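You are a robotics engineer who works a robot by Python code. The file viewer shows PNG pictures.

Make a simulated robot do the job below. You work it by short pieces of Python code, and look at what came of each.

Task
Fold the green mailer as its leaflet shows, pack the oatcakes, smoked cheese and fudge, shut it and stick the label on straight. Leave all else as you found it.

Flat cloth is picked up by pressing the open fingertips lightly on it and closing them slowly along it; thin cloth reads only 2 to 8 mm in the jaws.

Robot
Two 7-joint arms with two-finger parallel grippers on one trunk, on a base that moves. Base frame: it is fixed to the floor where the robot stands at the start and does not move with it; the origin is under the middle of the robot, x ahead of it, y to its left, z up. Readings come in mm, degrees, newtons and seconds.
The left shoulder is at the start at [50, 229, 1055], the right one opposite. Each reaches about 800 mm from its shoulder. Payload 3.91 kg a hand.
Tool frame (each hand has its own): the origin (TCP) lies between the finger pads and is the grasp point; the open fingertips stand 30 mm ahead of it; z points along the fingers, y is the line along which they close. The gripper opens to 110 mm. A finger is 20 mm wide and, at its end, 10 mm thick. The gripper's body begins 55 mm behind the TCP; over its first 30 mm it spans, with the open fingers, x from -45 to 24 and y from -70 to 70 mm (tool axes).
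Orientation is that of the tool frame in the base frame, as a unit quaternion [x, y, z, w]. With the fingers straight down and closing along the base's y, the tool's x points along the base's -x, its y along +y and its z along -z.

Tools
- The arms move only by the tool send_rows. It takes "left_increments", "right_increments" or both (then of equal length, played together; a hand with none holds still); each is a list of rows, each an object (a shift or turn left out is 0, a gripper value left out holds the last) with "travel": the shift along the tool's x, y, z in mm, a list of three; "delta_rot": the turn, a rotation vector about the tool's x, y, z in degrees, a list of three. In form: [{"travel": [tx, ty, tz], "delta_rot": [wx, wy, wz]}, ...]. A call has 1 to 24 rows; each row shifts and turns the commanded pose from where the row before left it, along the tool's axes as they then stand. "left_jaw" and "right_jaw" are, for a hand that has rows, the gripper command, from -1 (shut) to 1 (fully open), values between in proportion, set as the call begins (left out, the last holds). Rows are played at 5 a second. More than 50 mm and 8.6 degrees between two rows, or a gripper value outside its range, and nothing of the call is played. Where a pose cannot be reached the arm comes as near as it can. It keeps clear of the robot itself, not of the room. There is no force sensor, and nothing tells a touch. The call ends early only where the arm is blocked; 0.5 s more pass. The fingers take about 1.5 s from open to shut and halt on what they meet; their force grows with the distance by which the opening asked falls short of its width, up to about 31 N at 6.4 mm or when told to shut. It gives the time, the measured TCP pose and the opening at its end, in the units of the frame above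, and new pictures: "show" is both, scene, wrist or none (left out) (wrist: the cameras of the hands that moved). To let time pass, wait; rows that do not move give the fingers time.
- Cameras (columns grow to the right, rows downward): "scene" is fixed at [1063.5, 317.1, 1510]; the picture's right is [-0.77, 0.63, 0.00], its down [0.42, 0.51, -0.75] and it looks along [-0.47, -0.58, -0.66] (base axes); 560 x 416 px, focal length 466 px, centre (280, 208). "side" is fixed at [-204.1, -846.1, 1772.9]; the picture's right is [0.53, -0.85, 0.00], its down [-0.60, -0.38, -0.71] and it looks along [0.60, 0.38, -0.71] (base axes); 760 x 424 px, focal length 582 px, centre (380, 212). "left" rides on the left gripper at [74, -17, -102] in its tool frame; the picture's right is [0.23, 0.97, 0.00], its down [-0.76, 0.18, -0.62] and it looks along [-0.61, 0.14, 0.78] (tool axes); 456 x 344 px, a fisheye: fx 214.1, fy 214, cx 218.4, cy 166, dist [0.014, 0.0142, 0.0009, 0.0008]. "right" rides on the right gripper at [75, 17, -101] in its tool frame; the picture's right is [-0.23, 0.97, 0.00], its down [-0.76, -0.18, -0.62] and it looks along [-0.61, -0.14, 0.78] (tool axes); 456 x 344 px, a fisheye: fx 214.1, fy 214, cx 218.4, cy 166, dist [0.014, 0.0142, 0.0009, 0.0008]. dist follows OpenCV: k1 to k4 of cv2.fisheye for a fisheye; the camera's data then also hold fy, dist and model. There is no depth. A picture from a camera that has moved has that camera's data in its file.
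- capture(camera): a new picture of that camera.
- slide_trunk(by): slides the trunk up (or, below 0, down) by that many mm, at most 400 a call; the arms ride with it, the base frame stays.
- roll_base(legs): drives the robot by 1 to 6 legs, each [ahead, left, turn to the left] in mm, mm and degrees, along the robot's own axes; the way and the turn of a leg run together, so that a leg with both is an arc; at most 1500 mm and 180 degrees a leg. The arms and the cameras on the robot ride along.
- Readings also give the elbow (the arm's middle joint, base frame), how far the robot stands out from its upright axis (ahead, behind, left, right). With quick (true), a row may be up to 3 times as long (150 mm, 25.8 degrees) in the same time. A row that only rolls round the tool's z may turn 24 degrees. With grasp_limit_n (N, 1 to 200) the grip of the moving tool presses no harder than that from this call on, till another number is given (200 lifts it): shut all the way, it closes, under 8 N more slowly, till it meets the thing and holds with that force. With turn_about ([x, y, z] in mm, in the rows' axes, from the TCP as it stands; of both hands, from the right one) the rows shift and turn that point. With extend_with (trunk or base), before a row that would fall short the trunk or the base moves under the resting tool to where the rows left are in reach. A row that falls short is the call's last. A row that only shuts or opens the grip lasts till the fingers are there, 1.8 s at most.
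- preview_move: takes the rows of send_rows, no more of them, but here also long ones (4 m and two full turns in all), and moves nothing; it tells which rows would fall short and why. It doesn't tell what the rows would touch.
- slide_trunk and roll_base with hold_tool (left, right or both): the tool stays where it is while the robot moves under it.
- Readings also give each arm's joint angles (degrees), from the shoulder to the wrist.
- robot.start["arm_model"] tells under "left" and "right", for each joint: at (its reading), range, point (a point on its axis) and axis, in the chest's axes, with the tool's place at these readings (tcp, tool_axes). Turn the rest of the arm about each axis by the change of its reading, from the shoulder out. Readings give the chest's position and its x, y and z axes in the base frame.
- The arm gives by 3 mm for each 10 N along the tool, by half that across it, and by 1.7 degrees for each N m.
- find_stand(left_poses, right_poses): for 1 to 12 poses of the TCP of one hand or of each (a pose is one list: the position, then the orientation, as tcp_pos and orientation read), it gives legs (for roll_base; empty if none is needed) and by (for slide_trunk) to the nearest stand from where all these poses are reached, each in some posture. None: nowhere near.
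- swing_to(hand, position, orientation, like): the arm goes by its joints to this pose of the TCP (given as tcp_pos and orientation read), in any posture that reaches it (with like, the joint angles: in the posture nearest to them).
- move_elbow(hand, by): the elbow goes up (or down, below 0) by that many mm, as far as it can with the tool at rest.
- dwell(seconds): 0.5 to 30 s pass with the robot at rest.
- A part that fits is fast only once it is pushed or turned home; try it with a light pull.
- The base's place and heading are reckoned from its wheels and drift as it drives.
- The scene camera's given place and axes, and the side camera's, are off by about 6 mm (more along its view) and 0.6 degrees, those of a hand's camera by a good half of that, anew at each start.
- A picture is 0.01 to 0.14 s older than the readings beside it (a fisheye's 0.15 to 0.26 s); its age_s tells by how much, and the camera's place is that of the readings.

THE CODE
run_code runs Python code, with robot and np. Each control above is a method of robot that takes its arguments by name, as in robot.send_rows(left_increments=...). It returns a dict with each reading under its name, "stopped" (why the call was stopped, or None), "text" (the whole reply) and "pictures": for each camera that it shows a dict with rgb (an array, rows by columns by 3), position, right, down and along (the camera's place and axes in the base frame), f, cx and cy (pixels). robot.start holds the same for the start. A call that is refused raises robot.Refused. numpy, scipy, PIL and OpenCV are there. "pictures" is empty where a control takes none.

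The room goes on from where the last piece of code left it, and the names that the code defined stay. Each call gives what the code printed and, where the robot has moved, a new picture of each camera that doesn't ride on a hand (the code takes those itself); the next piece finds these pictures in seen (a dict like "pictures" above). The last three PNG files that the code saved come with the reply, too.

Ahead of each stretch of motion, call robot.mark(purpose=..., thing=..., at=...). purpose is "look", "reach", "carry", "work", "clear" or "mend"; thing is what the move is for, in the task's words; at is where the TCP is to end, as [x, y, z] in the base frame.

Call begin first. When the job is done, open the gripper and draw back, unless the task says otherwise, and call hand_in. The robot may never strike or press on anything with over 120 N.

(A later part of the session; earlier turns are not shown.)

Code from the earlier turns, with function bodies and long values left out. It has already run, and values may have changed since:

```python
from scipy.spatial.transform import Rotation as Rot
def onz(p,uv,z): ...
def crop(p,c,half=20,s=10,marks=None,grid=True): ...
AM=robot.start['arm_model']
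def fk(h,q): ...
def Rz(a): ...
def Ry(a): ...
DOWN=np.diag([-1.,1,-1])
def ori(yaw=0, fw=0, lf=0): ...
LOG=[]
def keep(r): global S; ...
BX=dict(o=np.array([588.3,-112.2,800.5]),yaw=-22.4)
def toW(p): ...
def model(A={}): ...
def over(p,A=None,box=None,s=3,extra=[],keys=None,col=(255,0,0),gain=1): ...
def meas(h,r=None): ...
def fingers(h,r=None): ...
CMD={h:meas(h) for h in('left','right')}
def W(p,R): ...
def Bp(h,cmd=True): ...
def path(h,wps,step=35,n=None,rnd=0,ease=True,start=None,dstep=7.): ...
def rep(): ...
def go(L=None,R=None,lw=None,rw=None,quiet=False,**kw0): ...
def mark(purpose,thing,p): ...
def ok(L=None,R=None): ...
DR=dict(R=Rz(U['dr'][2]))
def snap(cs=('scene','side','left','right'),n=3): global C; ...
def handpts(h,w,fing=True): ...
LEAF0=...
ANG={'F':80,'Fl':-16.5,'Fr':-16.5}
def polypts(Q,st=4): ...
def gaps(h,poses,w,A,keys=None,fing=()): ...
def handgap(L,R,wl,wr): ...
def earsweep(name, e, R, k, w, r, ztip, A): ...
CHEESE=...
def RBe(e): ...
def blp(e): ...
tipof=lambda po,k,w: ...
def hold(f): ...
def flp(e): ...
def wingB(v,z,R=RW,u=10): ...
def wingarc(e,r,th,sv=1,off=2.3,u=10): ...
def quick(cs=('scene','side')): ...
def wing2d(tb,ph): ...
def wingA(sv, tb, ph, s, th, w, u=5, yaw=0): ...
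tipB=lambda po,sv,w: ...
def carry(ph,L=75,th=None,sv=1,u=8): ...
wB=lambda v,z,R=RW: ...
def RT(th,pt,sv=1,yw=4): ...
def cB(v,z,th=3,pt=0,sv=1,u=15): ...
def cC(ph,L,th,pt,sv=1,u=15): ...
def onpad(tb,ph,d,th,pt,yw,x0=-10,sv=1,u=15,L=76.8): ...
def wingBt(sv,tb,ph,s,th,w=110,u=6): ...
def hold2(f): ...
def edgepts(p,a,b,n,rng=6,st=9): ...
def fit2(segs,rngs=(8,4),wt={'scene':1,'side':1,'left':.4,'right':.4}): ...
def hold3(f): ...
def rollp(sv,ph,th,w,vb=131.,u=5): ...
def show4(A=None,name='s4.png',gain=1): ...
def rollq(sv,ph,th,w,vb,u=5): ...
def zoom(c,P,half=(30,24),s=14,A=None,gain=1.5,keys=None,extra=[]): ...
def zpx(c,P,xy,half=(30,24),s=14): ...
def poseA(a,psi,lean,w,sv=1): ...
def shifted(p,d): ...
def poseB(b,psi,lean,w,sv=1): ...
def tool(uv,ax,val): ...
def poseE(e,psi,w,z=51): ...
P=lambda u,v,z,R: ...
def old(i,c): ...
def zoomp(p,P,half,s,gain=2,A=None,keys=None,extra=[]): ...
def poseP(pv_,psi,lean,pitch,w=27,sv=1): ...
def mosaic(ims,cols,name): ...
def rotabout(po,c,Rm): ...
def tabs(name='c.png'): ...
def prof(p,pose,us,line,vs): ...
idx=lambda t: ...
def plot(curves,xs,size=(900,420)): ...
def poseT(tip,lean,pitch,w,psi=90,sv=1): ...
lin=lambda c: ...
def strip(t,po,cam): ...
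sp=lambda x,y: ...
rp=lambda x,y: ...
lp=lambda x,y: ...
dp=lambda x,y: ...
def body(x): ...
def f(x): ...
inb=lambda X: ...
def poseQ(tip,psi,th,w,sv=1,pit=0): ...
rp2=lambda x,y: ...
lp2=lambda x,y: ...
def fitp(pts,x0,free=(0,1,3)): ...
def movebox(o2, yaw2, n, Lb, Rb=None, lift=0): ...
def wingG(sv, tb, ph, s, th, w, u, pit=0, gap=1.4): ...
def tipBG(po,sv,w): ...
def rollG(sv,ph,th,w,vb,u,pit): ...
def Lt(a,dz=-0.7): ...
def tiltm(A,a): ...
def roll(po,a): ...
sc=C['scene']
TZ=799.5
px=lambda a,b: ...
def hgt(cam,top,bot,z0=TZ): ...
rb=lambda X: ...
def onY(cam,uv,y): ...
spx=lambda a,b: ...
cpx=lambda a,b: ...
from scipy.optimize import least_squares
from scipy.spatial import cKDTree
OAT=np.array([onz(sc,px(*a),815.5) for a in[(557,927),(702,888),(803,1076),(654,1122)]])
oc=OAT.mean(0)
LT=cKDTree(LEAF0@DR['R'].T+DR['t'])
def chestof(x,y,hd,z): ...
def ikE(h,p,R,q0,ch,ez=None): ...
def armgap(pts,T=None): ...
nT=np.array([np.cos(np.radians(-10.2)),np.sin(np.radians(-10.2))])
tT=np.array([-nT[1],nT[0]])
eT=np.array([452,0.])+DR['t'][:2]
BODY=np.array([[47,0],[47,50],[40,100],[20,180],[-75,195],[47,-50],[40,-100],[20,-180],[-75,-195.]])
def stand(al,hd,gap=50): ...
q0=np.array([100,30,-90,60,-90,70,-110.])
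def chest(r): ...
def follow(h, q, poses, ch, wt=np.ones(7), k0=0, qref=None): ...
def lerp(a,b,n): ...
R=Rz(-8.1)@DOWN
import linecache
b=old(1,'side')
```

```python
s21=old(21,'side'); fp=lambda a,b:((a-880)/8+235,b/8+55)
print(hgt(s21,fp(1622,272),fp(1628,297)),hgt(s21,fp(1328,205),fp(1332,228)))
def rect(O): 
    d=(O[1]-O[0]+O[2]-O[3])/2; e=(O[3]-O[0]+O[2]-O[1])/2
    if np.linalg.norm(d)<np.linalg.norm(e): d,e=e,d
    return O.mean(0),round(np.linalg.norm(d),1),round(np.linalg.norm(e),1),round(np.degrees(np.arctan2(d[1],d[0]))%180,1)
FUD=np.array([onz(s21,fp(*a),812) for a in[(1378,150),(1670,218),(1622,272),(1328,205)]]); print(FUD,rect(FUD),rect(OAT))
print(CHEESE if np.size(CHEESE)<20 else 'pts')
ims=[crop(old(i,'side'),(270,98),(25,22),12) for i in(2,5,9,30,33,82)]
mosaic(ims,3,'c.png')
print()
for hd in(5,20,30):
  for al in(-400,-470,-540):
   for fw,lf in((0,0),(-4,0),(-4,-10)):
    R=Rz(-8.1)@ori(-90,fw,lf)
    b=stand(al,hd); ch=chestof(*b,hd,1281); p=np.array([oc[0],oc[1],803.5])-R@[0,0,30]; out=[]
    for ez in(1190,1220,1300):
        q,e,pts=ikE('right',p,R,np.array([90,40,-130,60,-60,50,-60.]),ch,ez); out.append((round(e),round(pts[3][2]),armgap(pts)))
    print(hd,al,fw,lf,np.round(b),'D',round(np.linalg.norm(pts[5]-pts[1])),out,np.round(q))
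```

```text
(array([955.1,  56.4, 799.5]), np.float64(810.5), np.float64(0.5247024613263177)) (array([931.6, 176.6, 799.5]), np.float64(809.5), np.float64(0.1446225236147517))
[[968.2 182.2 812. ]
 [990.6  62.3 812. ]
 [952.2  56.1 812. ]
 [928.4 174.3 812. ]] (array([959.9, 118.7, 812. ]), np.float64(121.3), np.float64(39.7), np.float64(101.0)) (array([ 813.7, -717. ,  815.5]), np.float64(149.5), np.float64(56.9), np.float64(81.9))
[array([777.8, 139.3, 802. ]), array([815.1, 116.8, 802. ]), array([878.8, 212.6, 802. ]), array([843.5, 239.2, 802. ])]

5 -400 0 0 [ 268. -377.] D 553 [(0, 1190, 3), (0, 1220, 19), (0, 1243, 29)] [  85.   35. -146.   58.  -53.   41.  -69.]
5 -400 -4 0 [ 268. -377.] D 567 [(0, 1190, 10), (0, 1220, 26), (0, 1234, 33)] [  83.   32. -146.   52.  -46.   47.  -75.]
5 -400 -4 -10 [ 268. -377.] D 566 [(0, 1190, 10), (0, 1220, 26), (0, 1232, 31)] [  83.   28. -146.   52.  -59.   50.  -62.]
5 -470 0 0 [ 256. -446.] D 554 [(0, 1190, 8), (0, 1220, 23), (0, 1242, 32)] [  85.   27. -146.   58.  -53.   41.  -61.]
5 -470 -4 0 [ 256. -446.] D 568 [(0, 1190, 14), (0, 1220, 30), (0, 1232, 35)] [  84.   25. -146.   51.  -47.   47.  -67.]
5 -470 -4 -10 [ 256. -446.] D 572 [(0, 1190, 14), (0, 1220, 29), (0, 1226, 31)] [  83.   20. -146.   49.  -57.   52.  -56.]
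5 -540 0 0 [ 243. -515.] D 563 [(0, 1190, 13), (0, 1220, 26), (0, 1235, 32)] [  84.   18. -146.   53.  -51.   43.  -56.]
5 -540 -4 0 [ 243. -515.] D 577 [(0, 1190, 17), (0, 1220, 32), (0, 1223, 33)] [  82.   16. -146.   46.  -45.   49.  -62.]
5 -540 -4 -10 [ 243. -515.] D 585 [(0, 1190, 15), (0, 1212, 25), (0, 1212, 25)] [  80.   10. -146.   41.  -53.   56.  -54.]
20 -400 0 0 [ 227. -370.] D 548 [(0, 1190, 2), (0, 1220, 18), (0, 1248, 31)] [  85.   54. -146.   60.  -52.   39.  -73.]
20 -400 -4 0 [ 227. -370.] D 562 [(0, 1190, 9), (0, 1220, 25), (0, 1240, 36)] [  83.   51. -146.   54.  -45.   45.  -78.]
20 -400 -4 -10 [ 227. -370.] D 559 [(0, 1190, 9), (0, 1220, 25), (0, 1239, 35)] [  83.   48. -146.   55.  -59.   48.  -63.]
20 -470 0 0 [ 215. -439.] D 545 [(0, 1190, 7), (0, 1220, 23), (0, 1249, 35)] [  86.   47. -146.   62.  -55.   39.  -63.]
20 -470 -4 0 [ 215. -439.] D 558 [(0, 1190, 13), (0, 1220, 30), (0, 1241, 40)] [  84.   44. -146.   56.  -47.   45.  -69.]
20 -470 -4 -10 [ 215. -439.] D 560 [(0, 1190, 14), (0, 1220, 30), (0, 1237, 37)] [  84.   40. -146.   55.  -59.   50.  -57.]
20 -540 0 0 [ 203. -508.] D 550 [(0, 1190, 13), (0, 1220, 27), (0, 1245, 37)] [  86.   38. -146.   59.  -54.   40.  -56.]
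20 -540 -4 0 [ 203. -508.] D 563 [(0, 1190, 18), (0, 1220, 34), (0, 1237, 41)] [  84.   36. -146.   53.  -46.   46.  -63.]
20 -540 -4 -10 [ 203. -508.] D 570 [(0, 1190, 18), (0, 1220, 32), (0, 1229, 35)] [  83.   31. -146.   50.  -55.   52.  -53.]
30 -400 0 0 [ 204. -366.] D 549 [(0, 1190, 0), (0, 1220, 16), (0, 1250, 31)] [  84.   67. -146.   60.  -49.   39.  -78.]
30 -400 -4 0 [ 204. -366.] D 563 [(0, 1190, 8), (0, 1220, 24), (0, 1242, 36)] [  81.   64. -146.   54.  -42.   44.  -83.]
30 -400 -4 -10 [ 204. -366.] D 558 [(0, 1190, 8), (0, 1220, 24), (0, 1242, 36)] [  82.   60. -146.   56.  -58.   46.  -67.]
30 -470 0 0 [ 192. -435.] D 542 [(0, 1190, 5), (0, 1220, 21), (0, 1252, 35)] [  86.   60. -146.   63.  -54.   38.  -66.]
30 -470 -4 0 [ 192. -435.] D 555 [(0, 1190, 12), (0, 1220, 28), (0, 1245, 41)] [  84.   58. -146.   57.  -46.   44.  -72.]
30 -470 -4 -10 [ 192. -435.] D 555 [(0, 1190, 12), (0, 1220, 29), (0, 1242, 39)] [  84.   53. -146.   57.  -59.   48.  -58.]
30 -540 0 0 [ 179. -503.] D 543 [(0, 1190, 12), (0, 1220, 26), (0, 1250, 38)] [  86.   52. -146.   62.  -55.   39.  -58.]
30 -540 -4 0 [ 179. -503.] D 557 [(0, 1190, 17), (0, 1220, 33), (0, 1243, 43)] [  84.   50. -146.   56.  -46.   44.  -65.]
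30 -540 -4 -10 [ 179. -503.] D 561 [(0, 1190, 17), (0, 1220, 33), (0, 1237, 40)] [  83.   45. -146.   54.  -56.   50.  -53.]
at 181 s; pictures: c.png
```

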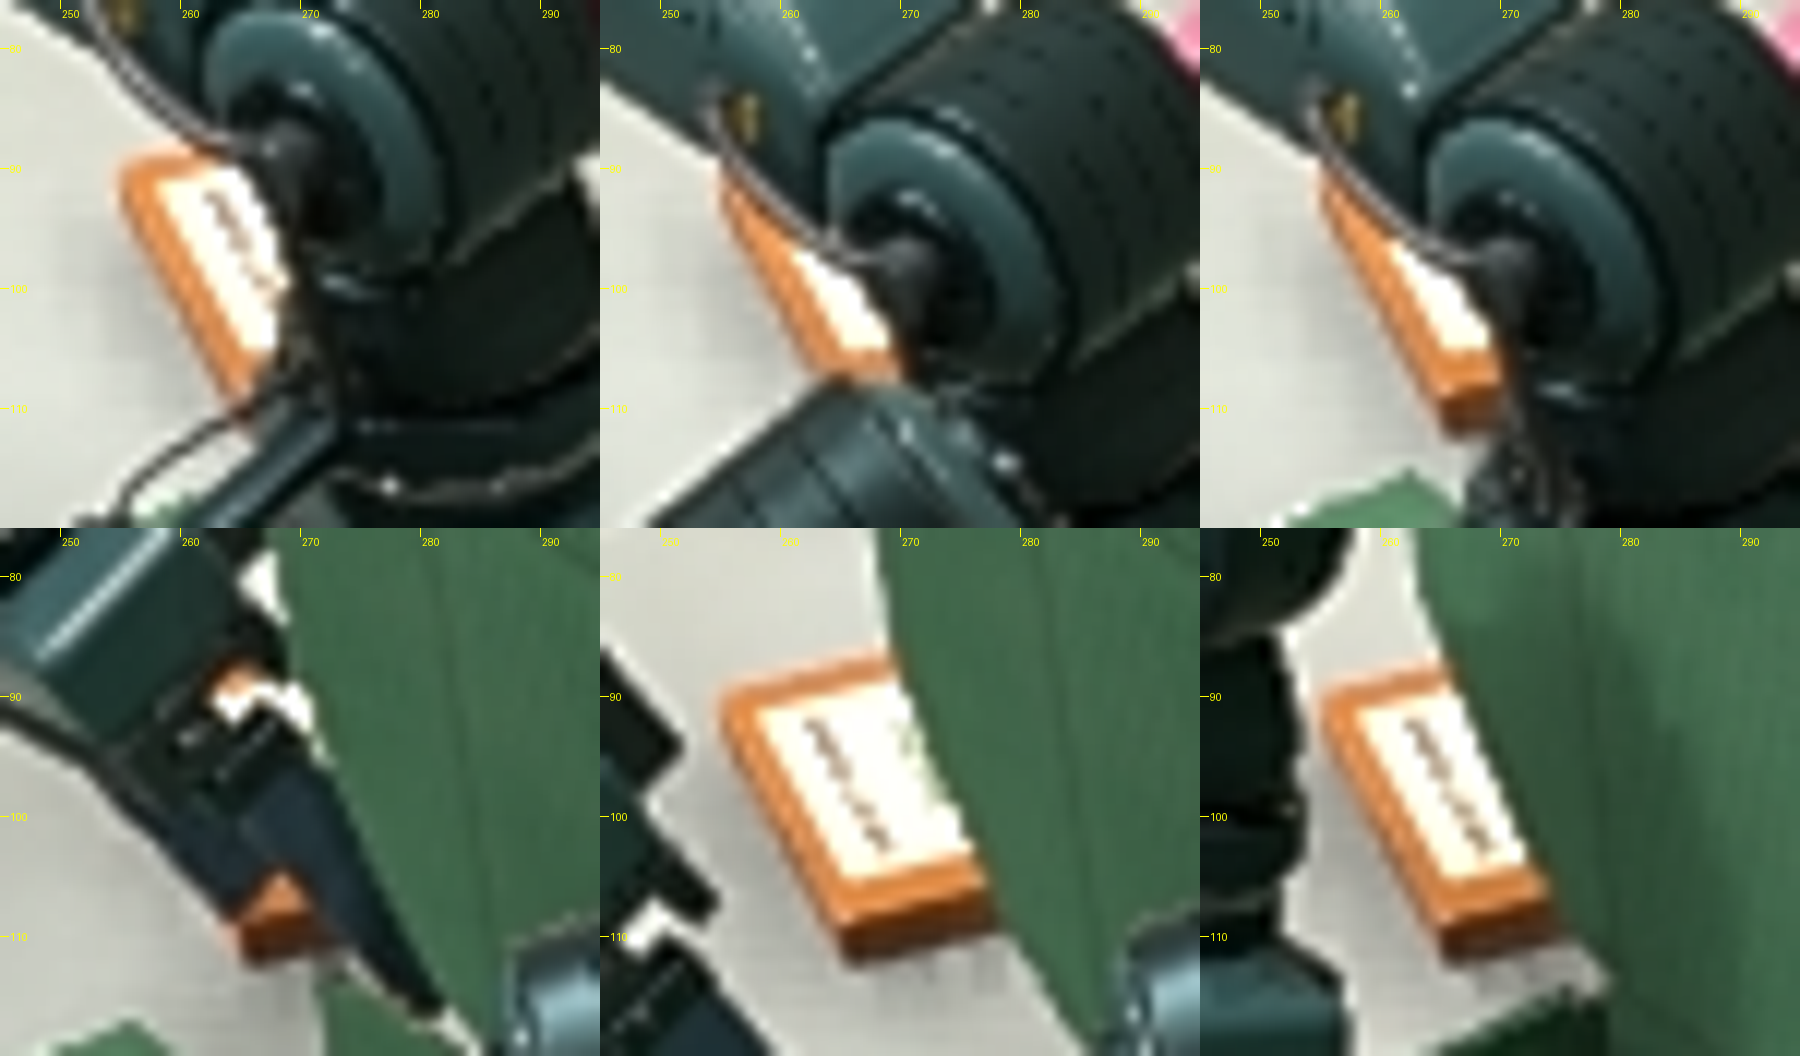

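```python
b1=stand(-470,15); hd1=15; CZ=1281.; ch1=chestof(*b1,hd1,CZ); print(b1)
Rg=Rz(-8.1)@ori(-90,-3,0); pg=np.array([oc[0],oc[1],803.5])-Rg@[0,0,30]
qg,e,pts=ikE('right',pg,Rg,np.array([90,40,-130,60,-60,50,-60.]),ch1,1236); print(qg,armgap(pts))
ph_=pg+[-25,0,312]; Rh=Rz(-8.1)@ori(-90,0,0)
fo=follow('right',qg,lerp((pg,Rg),(ph_,Rh),12),ch1)
for q,pts,e in fo: print(np.round(q),np.round(pts[3]),armgap(pts))
qh=fo[-1][0]
# the same pose in the robot's axes, at the present stand
loc=(ch1[0].T@(ph_-ch1[1]),ch1[0].T@Rh); print('local',loc[0])
Ac,pc=chest(S); pc2=np.array([pc[0],pc[1],CZ])
Rup=(np.array([-60,-123,135.]),Ry(8)@DOWN); Lup=(np.array([-120,170,165.]),ori(25,0,0))
RR1=path('right',[(np.array([-44,-122.7,100.]),Ry(17)@DOWN),Rup],rnd=10); LL1=path('left',[(np.array([-50,123.6,60.]),Ry(20)@DOWN),(np.array([-52,125,118.]),Ry(14)@DOWN),Lup],rnd=10)
qr=follow('right',S['right_joint angles'],[W(*x) for x in RR1],(Ac,pc))[-1][0]; ql=follow('left',S['left_joint angles'],[W(*x) for x in LL1],(Ac,pc))[-1][0]
print(np.round(qr),np.round(ql))
BOXT=cKDTree(np.vstack([toW(polypts(Q)) for k,Q in model(ANG).items() if 'slot' not in k]))
def clear(h,q,ch,w=80):
    pp,RR,pts,_=fk(h,q); p=ch[0]@pp+ch[1]; R=ch[0]@RR; pts=pts@ch[0].T+ch[1]; Hp=handpts(h,w)@R.T+p
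    return np.round(p),'box',round(BOXT.query(Hp)[0].min()),armgap(pts,BOXT),'leaf',round(LT.query(Hp)[0].min()),armgap(pts)
for t in np.linspace(0,1,9): print(clear('right',qr*(1-t)+qh*t,(Ac,pc2)))
def leg(a,b):
    dth=b[2]-a[2]; d=Rz(-(a[2]+dth/2))[:2,:2]@(np.array(b[:2])-a[:2]); k=np.sinc(np.radians(dth)/2/np.pi); return [float(d[0]/k),float(d[1]/k),float(dth)]
def along(a,lg,t):
    dth=lg[2]*t; k=np.sinc(np.radians(dth)/2/np.pi); return np.r_[np.array(a[:2])+Rz(a[2]+dth/2)[:2,:2]@np.array(lg[:2])*t*k,a[2]+dth]
a0=np.array(S['robot x, y, heading']); lg=leg(a0,[*b1,hd1]); print(lg)
for t in np.linspace(0,1,7):
    x=along(a0,lg,t); ch=chestof(*x,CZ); print(np.round(x),clear('right',qh,ch),clear('left',ql,ch))
```

```text
[ 228.  -441.1]
[  83.1   39.8 -141.5   55.9  -53.4   45.4  -65.1] 36
[  89.   42. -144.   62.  -56.   46.  -62.] [ 617. -780. 1260.] 52
[  94.   44. -146.   67.  -58.   47.  -60.] [ 613. -790. 1282.] 67
[  99.   46. -147.   72.  -60.   48.  -57.] [ 607. -799. 1301.] 79
[ 104.   48. -147.   76.  -62.   51.  -55.] [ 599. -810. 1317.] 86
[ 108.   50. -147.   79.  -64.   54.  -54.] [ 590. -820. 1331.] 97
[ 113.   52. -147.   82.  -66.   57.  -52.] [ 581. -829. 1343.] 111
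[ 117.   53. -147.   84.  -67.   60.  -51.] [ 572. -837. 1354.] 128
[ 121.   55. -147.   86.  -67.   63.  -50.] [ 563. -844. 1364.] 146
[ 125.   56. -147.   87.  -67.   66.  -50.] [ 555. -849. 1373.] 167
[ 129.   56. -147.   88.  -67.   70.  -50.] [ 547. -854. 1382.] 188
[ 133.   57. -147.   89.  -67.   73.  -50.] [ 539. -857. 1390.] 210
[ 136.   57. -146.   89.  -66.   76.  -50.] [ 533. -859. 1398.] 233
local [ 471.6 -412.3 -135.5]
[  69.   32.  -74.  111.  -97.  103. -109.] [ 76.  57. -77. 141. -94.  96. -67.]
(array([ 499., -174., 1051.]), 'box', 122, 138, 'leaf', 286, 324)
(array([ 505., -207., 1052.]), 'box', 108, 130, 'leaf', 268, 304)
(array([ 509., -244., 1057.]), 'box', 91, 129, 'leaf', 251, 282)
(array([ 512., -286., 1066.]), 'box', 91, 140, 'leaf', 224, 261)
(array([ 511., -329., 1079.]), 'box', 101, 167, 'leaf', 187, 247)
(array([ 507., -373., 1094.]), 'box', 132, 206, 'leaf', 168, 245)
(array([ 500., -417., 1112.]), 'box', 177, 254, 'leaf', 172, 258)
(array([ 488., -460., 1129.]), 'box', 231, 308, 'leaf', 182, 280)
(array([ 473., -500., 1145.]), 'box', 287, 362, 'leaf', 199, 306)
[72.5220722877972, -502.03175983249315, 36.1]
[183.  56. -21.] (array([ 475., -499., 1145.]), 'box', 285, 361, 'leaf', 197, 305) (array([ 520.,  125., 1081.]), 'box', 171, 234, 'leaf', 543, 590)
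[169. -27. -15.] (array([ 517., -548., 1145.]), 'box', 300, 380, 'leaf', 151, 273) (array([ 496.,   77., 1081.]), 'box', 171, 233, 'leaf', 505, 556)
[ 163. -112.   -9.] (array([ 564., -593., 1145.]), 'box', 321, 399, 'leaf', 102, 244) (array([ 478.,   26., 1081.]), 'box', 171, 236, 'leaf', 465, 521)
[ 166. -196.   -3.] (array([ 615., -633., 1145.]), 'box', 348, 422, 'leaf', 60, 223) (array([ 465.,  -26., 1081.]), 'box', 171, 235, 'leaf', 423, 485)
[ 178. -280.    3.] (array([ 670., -667., 1145.]), 'box', 378, 448, 'leaf', 57, 212) (array([ 457.,  -79., 1081.]), 'box', 170, 229, 'leaf', 381, 448)
[ 199. -362.    9.] (array([ 729., -695., 1145.]), 'box', 408, 476, 'leaf', 53, 215) (array([ 455., -133., 1081.]), 'box', 167, 218, 'leaf', 339, 412)
[ 228. -441.   15.] (array([ 790., -717., 1145.]), 'box', 440, 495, 'leaf', 80, 233) (array([ 459., -186., 1081.]), 'box', 155, 209, 'leaf', 297, 375)
at 181 s; pictures: none, as the robot has not moved
```

```python
Lup=(np.array([-75,150,160.]),ori(25,0,0))
Lh0=Bp('left')
LL1=[Lh0]+path('left',[(np.array([-49,123.6,70.]),Ry(20)@DOWN),(np.array([-52,124,122.]),Ry(13)@DOWN),Lup],rnd=10,step=32)
RR1=path('right',[(np.array([-44,-122.7,100.]),Ry(17)@DOWN),Rup],rnd=10,n=len(LL1))
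print(len(LL1),gaps('left',LL1,40,ANG,keys=['F','B','lid','Dl','tuck'],fing=(-1,1)),gaps('right',RR1,40,ANG,keys=['F','B','lid','Dr','tuck'],fing=(-1,1)))
ql=follow('left',S['left_joint angles'],[W(*x) for x in LL1],(Ac,pc))[-1][0]; print(ql)
for t in np.linspace(0,1,7):
    x=along(a0,lg,t); ch=chestof(*x,CZ); print(np.round(x),clear('left',ql,ch))
assert ok(LL1,RR1)
mark('clear','folded mailer',Rup[0])
go(LL1,RR1,lw=78,rw=84,grasp_limit_n=200)
robot.mark(purpose='reach',thing='oatcakes',at=[round(float(a),1) for a in pg])
keep(robot.slide_trunk(by=113)); CMD['left']=meas('left'); CMD['right']=meas('right'); rep()
snap(); show4(ANG)
```

```text
9 {'F': (12, 0)} {'F': (18, 0)}
[ 76.2  51.2 -78.1 130.4 -95.9  96.4 -71.3]
[183.  56. -21.] (array([ 558.,   94., 1076.]), 'box', 144, 191, 'leaf', 505, 548)
[169. -27. -15.] (array([ 537.,   50., 1076.]), 'box', 147, 191, 'leaf', 468, 516)
[ 163. -112.   -9.] (array([ 521.,    4., 1076.]), 'box', 146, 193, 'leaf', 428, 482)
[ 166. -196.   -3.] (array([ 510.,  -44., 1076.]), 'box', 141, 192, 'leaf', 389, 447)
[ 178. -280.    3.] (array([ 505.,  -92., 1076.]), 'box', 131, 186, 'leaf', 348, 412)
[ 199. -362.    9.] (array([ 504., -141., 1076.]), 'box', 117, 176, 'leaf', 307, 377)
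[ 228. -441.   15.] (array([ 508., -189., 1076.]), 'box', 106, 167, 'leaf', 266, 341)
9 rows: every row is in reach
left at [-74.4 149.9 160.4] err [ 0.6 -0.1  0.4] rot [-0.2  0.2  0.2] w 78.7 q [ 76.  51. -77. 130. -96.  97. -72.]
right at [ -61.7 -122.5  137.4] err [-1.7  0.5  2.4] rot [0.2 0.1 0.1] w 84.5 q [  73.   33.  -77.  111.  -95.  100. -109.]
t 183.7 stopped None chest [183.3, 55.4, 1166.8]
left at [-72.6 149.1 272.5] err [0. 0. 0.] rot [0. 0. 0.] w 78.7 q [ 76.  51. -78. 130. -96.  96. -71.]
right at [ -60.3 -122.9  250.4] err [0. 0. 0.] rot [0. 0. 0.] w 84.5 q [  73.   33.  -78.  111.  -95.  100. -109.]
t 185.6 stopped None chest [183.4, 56.6, 1280.7]
at 186 s; pictures: scene, side, s4.png
```

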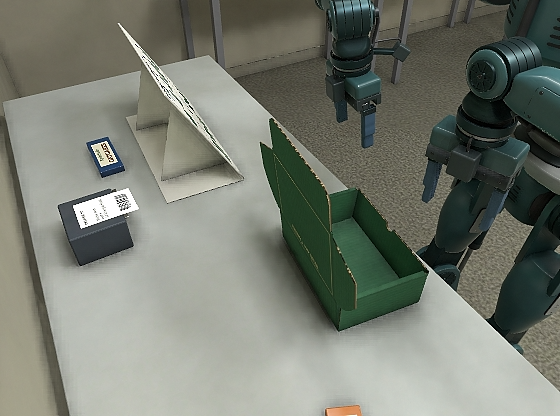

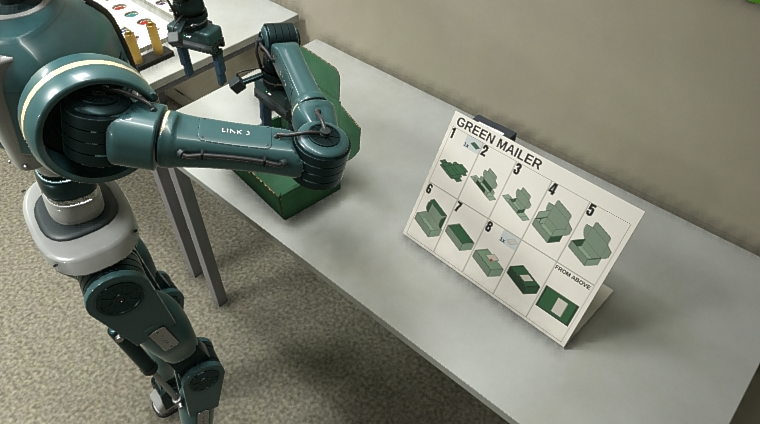

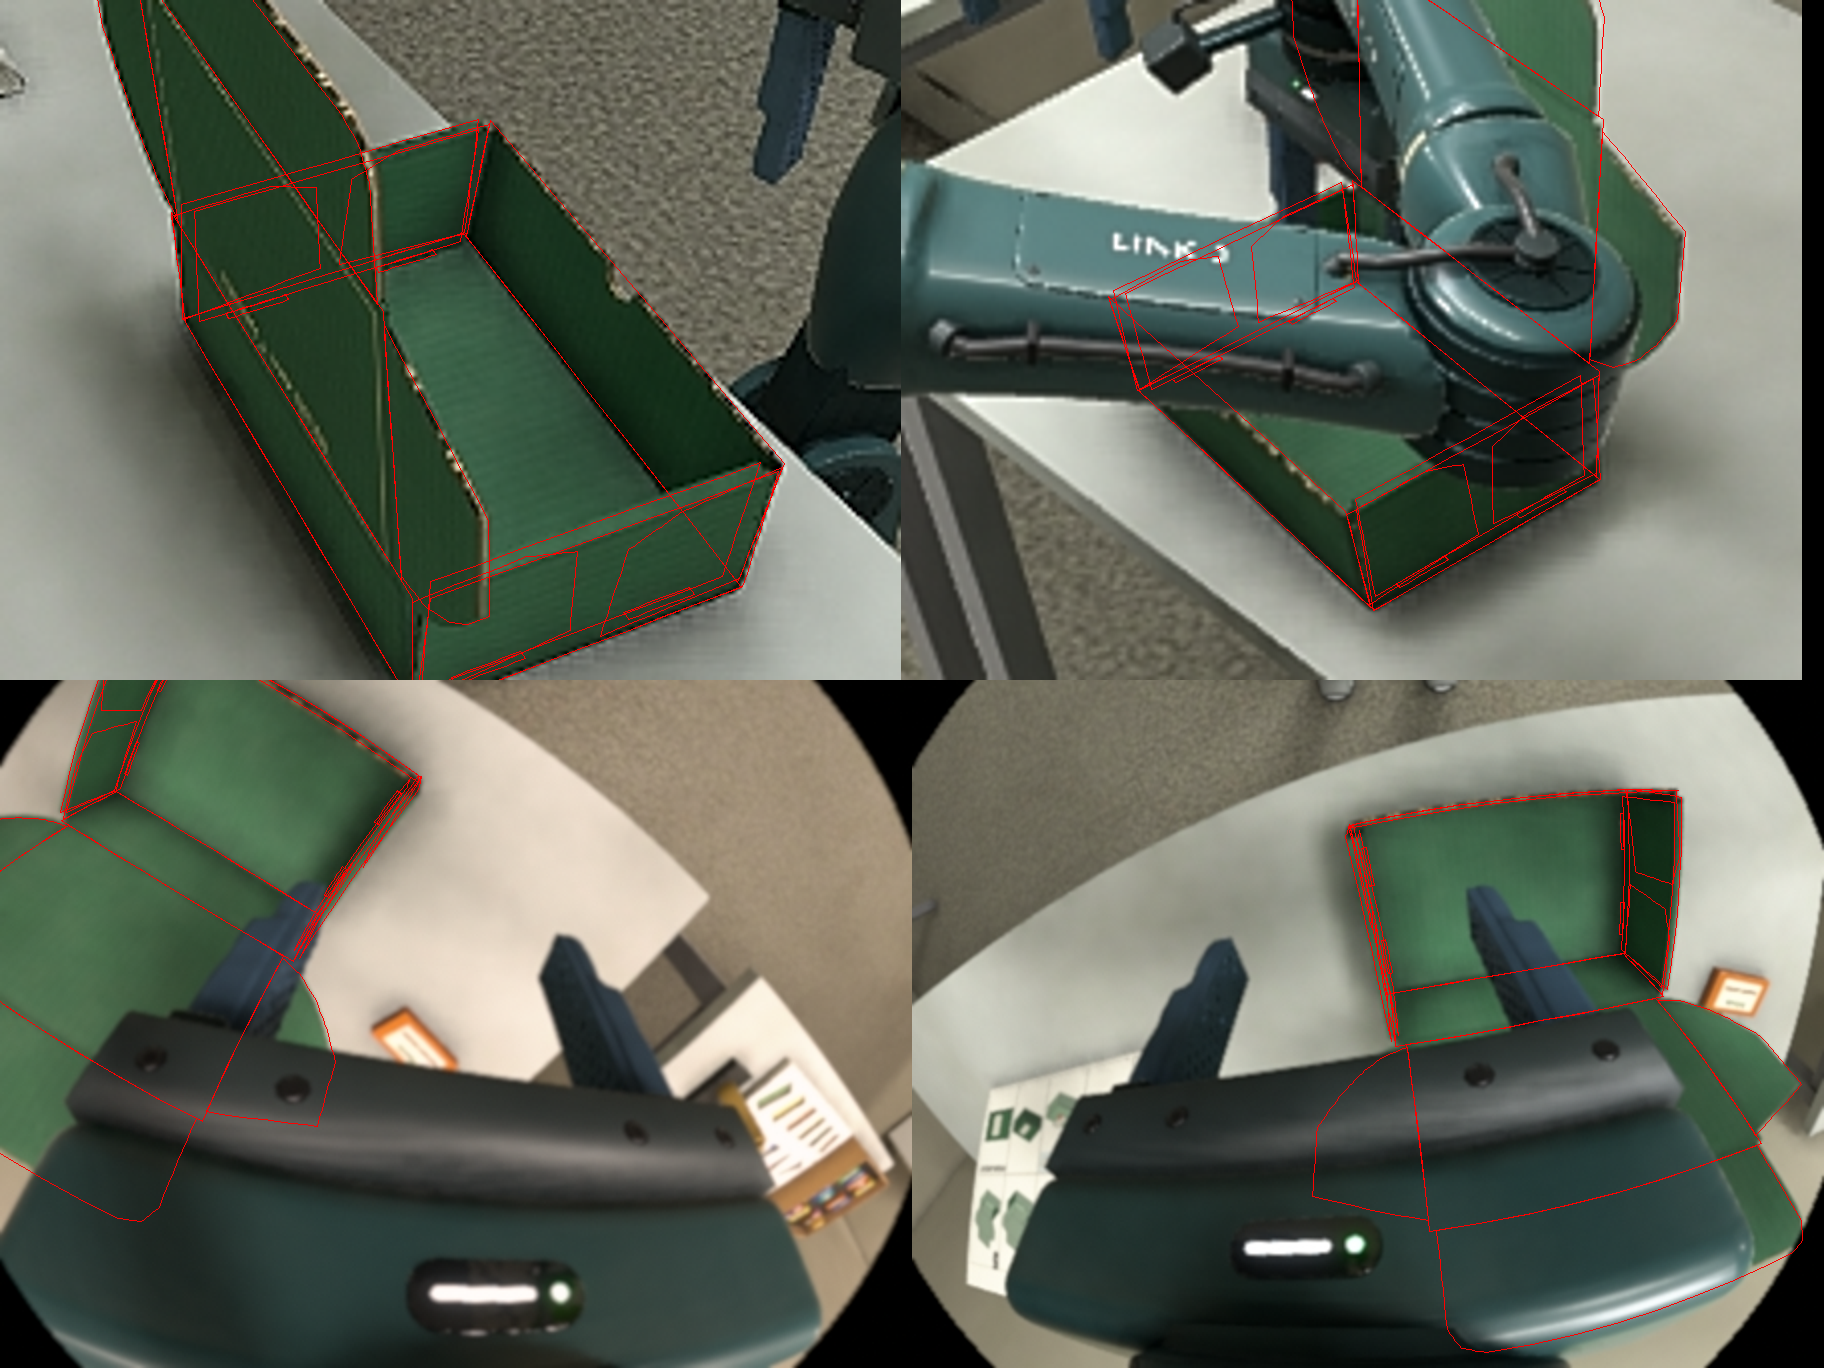

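```python
for ez in(1398,1392,1386,1380):
    q,e,pts=ikE('right',ph_,Rh,qh,ch1,ez); fo=follow('right',q,lerp((ph_,Rh),(pg,Rg),12),ch1)
    print(np.round(q),np.round(pts[3]),'->',np.round(fo[-1][0]),np.round(fo[-1][1][3]),armgap(fo[-1][1]))
qh2,_,_=ikE('right',ph_,Rh,qh,ch1,1392)
Ac,pc=chest(S); pw=Ac@loc[0]+pc; Rw=Ac@loc[1]
keep(robot.swing_to(hand='right',position=[float(a) for a in pw],orientation=[float(a) for a in Rot.from_matrix(Rw).as_quat()],like=[float(a) for a in qh2]))
CMD['right']=meas('right'); print(S['text'][:900])
```

```text
[ 136.   57. -146.   89.  -66.   76.  -49.] [ 533. -859. 1398.] -> [  82.   41. -138.   56.  -57.   47.  -64.] [ 616. -774. 1232.] 34
[ 135.   58. -144.   89.  -67.   78.  -49.] [ 533. -862. 1392.] -> [  81.   41. -137.   56.  -58.   47.  -64.] [ 615. -776. 1231.] 33
[ 133.   59. -141.   89.  -69.   79.  -48.] [ 533. -865. 1386.] -> [  81.   42. -135.   56.  -60.   48.  -63.] [ 614. -777. 1229.] 33
[ 131.   60. -138.   89.  -70.   80.  -48.] [ 534. -867. 1380.] -> [  80.   42. -134.   56.  -61.   48.  -63.] [ 612. -779. 1227.] 32
time: 188.4
left_tcp_pos: [557.4, 92.1, 1075.0]
left_orientation: [-0.082, 0.997, -0.002, -0.001]
left_gripper_width: 78.7
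left_joint angles: [76.3, 51.4, -78.4, 130.4, -96.0, 95.9, -71.4]
left_elbow: [586.1, 392.0, 1234.5]
right_tcp_pos: [474.4, -498.7, 1145.4]
right_orientation: [0.923, 0.386, 0.0, 0.0]
right_gripper_width: 84.5
right_joint angles: [132.2, 59.5, -139.5, 89.3, -69.6, 79.4, -47.9]
right_elbow: [176.4, -469.0, 1383.2]
trunk travel left (down, up): [-502.0, 1.0]
robot x, y, heading: [183.0, 55.8, -21.1]
stands out: [540.0, 295.0, 522.0, 558.0]
chest position: [182.5, 56.6, 1281.9]
chest axes: [[0.9318, -0.363, 0.0], [0.363, 0.9318, 0.0], [0.0, 0.0, 1.0]]
at 188 s; pictures: scene, side
```

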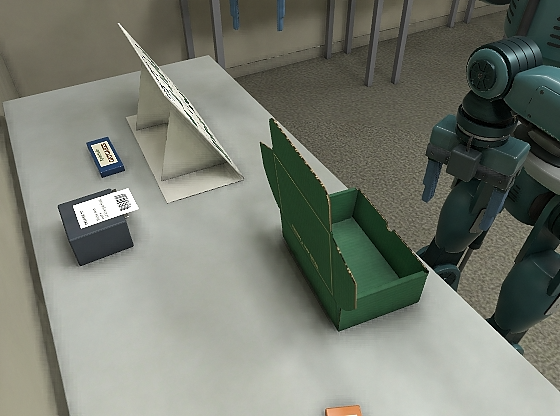

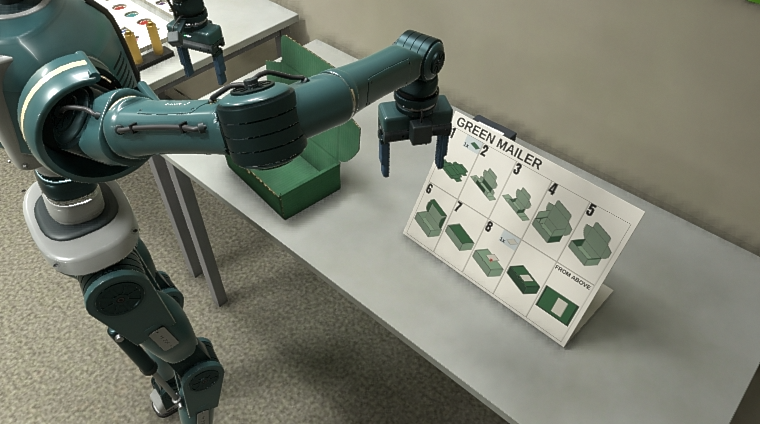

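```python
snap(); PRE={c:C[c] for c in C}; PRE_S=dict(LOG[-1]); BX_room=(BX['o'].copy(),BX['yaw']); DR_old={k:v.copy() for k,v in DR.items()}
a0=np.array(S['robot x, y, heading']); a0[2]=np.degrees(np.arctan2(S['chest axes'][0][1],S['chest axes'][0][0])); lg=leg(a0,[*b1,hd1]); print(a0,lg)
keep(robot.roll_base(legs=[lg])); CMD['left']=meas('left'); CMD['right']=meas('right'); print(S['text'][:1100])
snap(n=5)
ex=[np.vstack([OAT,OAT[:1]])]+[np.vstack([f,f[:1]]) for h in('left','right') for f in fingers(h)]
mosaic([over(C['scene'],ANG,None,1.63,extra=ex),over(C['side'],ANG,(100,0,660,416),1.63,extra=ex),over(C['left'],ANG,None,2,extra=ex),over(C['right'],ANG,None,2,extra=ex)],2,'s4.png')
```

```text
[183.   55.8 -21.3] [73.34201879959105, -502.0000304417991, 36.28432512514931]
time: 196.4
left_tcp_pos: [507.8, -110.7, 1076.7]
left_orientation: [-0.314, 0.949, -0.001, 0.0]
left_gripper_width: 78.7
left_joint angles: [76.3, 51.4, -78.4, 130.4, -95.9, 95.9, -71.4]
left_elbow: [398.1, 168.4, 1232.0]
right_tcp_pos: [703.3, -676.2, 1145.5]
right_orientation: [0.805, 0.593, 0.001, 0.001]
right_gripper_width: 84.5
right_joint angles: [132.1, 59.5, -139.4, 89.3, -69.6, 79.4, -47.9]
right_elbow: [424.0, -781.3, 1384.8]
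trunk travel left (down, up): [-502.0, 1.0]
robot x, y, heading: [190.7, -313.4, 5.7]
stands out: [540.0, 295.0, 522.0, 558.0]
chest position: [193.4, -314.4, 1281.8]
chest axes: [[0.9948, 0.1021, 0.0], [-0.1021, 0.9948, 0.0], [0.0, 0.0, 1.0]]
stopped in leg 1: the robot was blocked (the scanner: something stands in the base's way); the commanded pose is now the measured one
at 196 s; pictures: scene, side, s4.png
```

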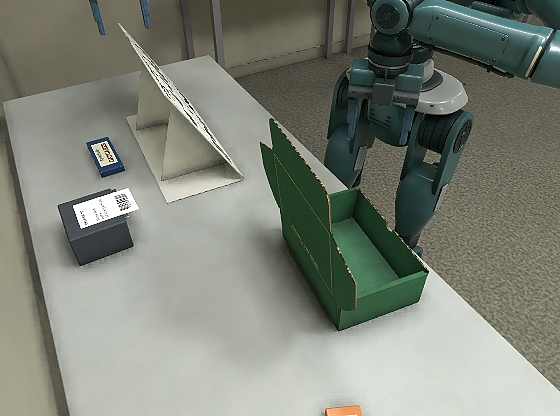

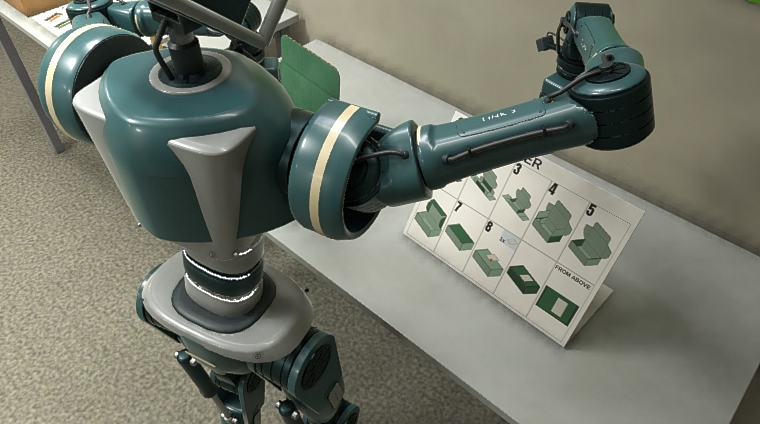

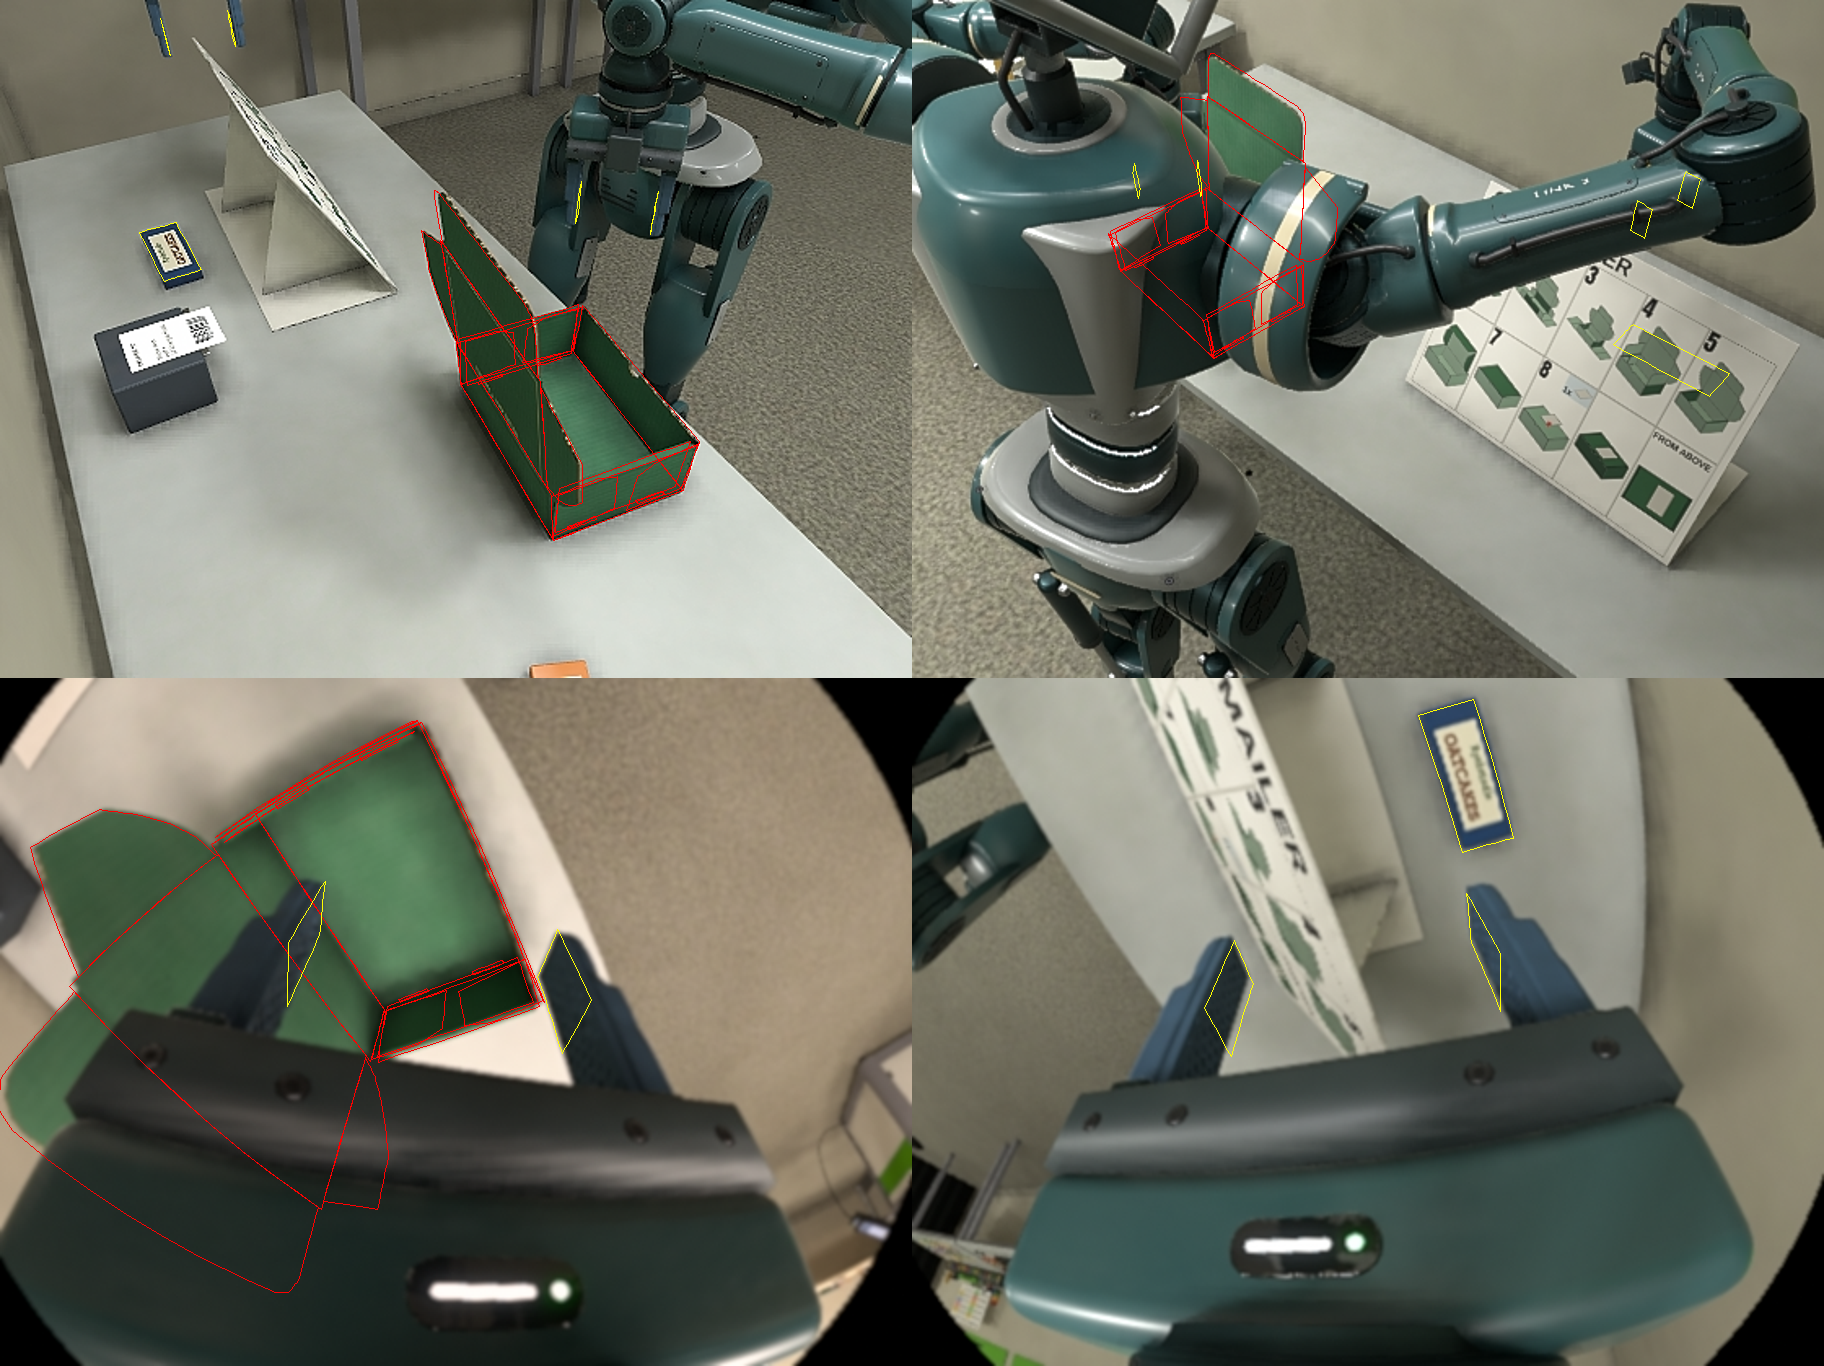

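```python
print(S['stopped'])
snap(n=5)
gr=[np.array([[x,-1000,0],[x,200,0.]]) for x in range(-200,601,200)]+[np.array([[-200,y,0],[600,y,0.]]) for y in range(-1000,201,200)]
te=[np.array([[*(eT+tT*a),TZ] for a in(-1100,380)])]
x,y,hd=S['robot x, y, heading']
circ=np.array([[x+200*np.cos(a),y+200*np.sin(a),0] for a in np.linspace(0,2*np.pi,40)])
mosaic([over(C['right'],None,(0,0,200,260),4.5,gain=1.6),over(C['right'],None,(0,0,200,260),4.5,gain=1.6,extra=gr+[circ]),over(PRE['right'],None,None,2,gain=1.3),over(old(82,'right'),None,None,2,gain=1.3,extra=gr+[circ])],2,'c.png')
```

```text
stopped in leg 1: the robot was blocked (the scanner: something stands in the base's way); the commanded pose is now the measured one
at 196 s; pictures: c.png
```

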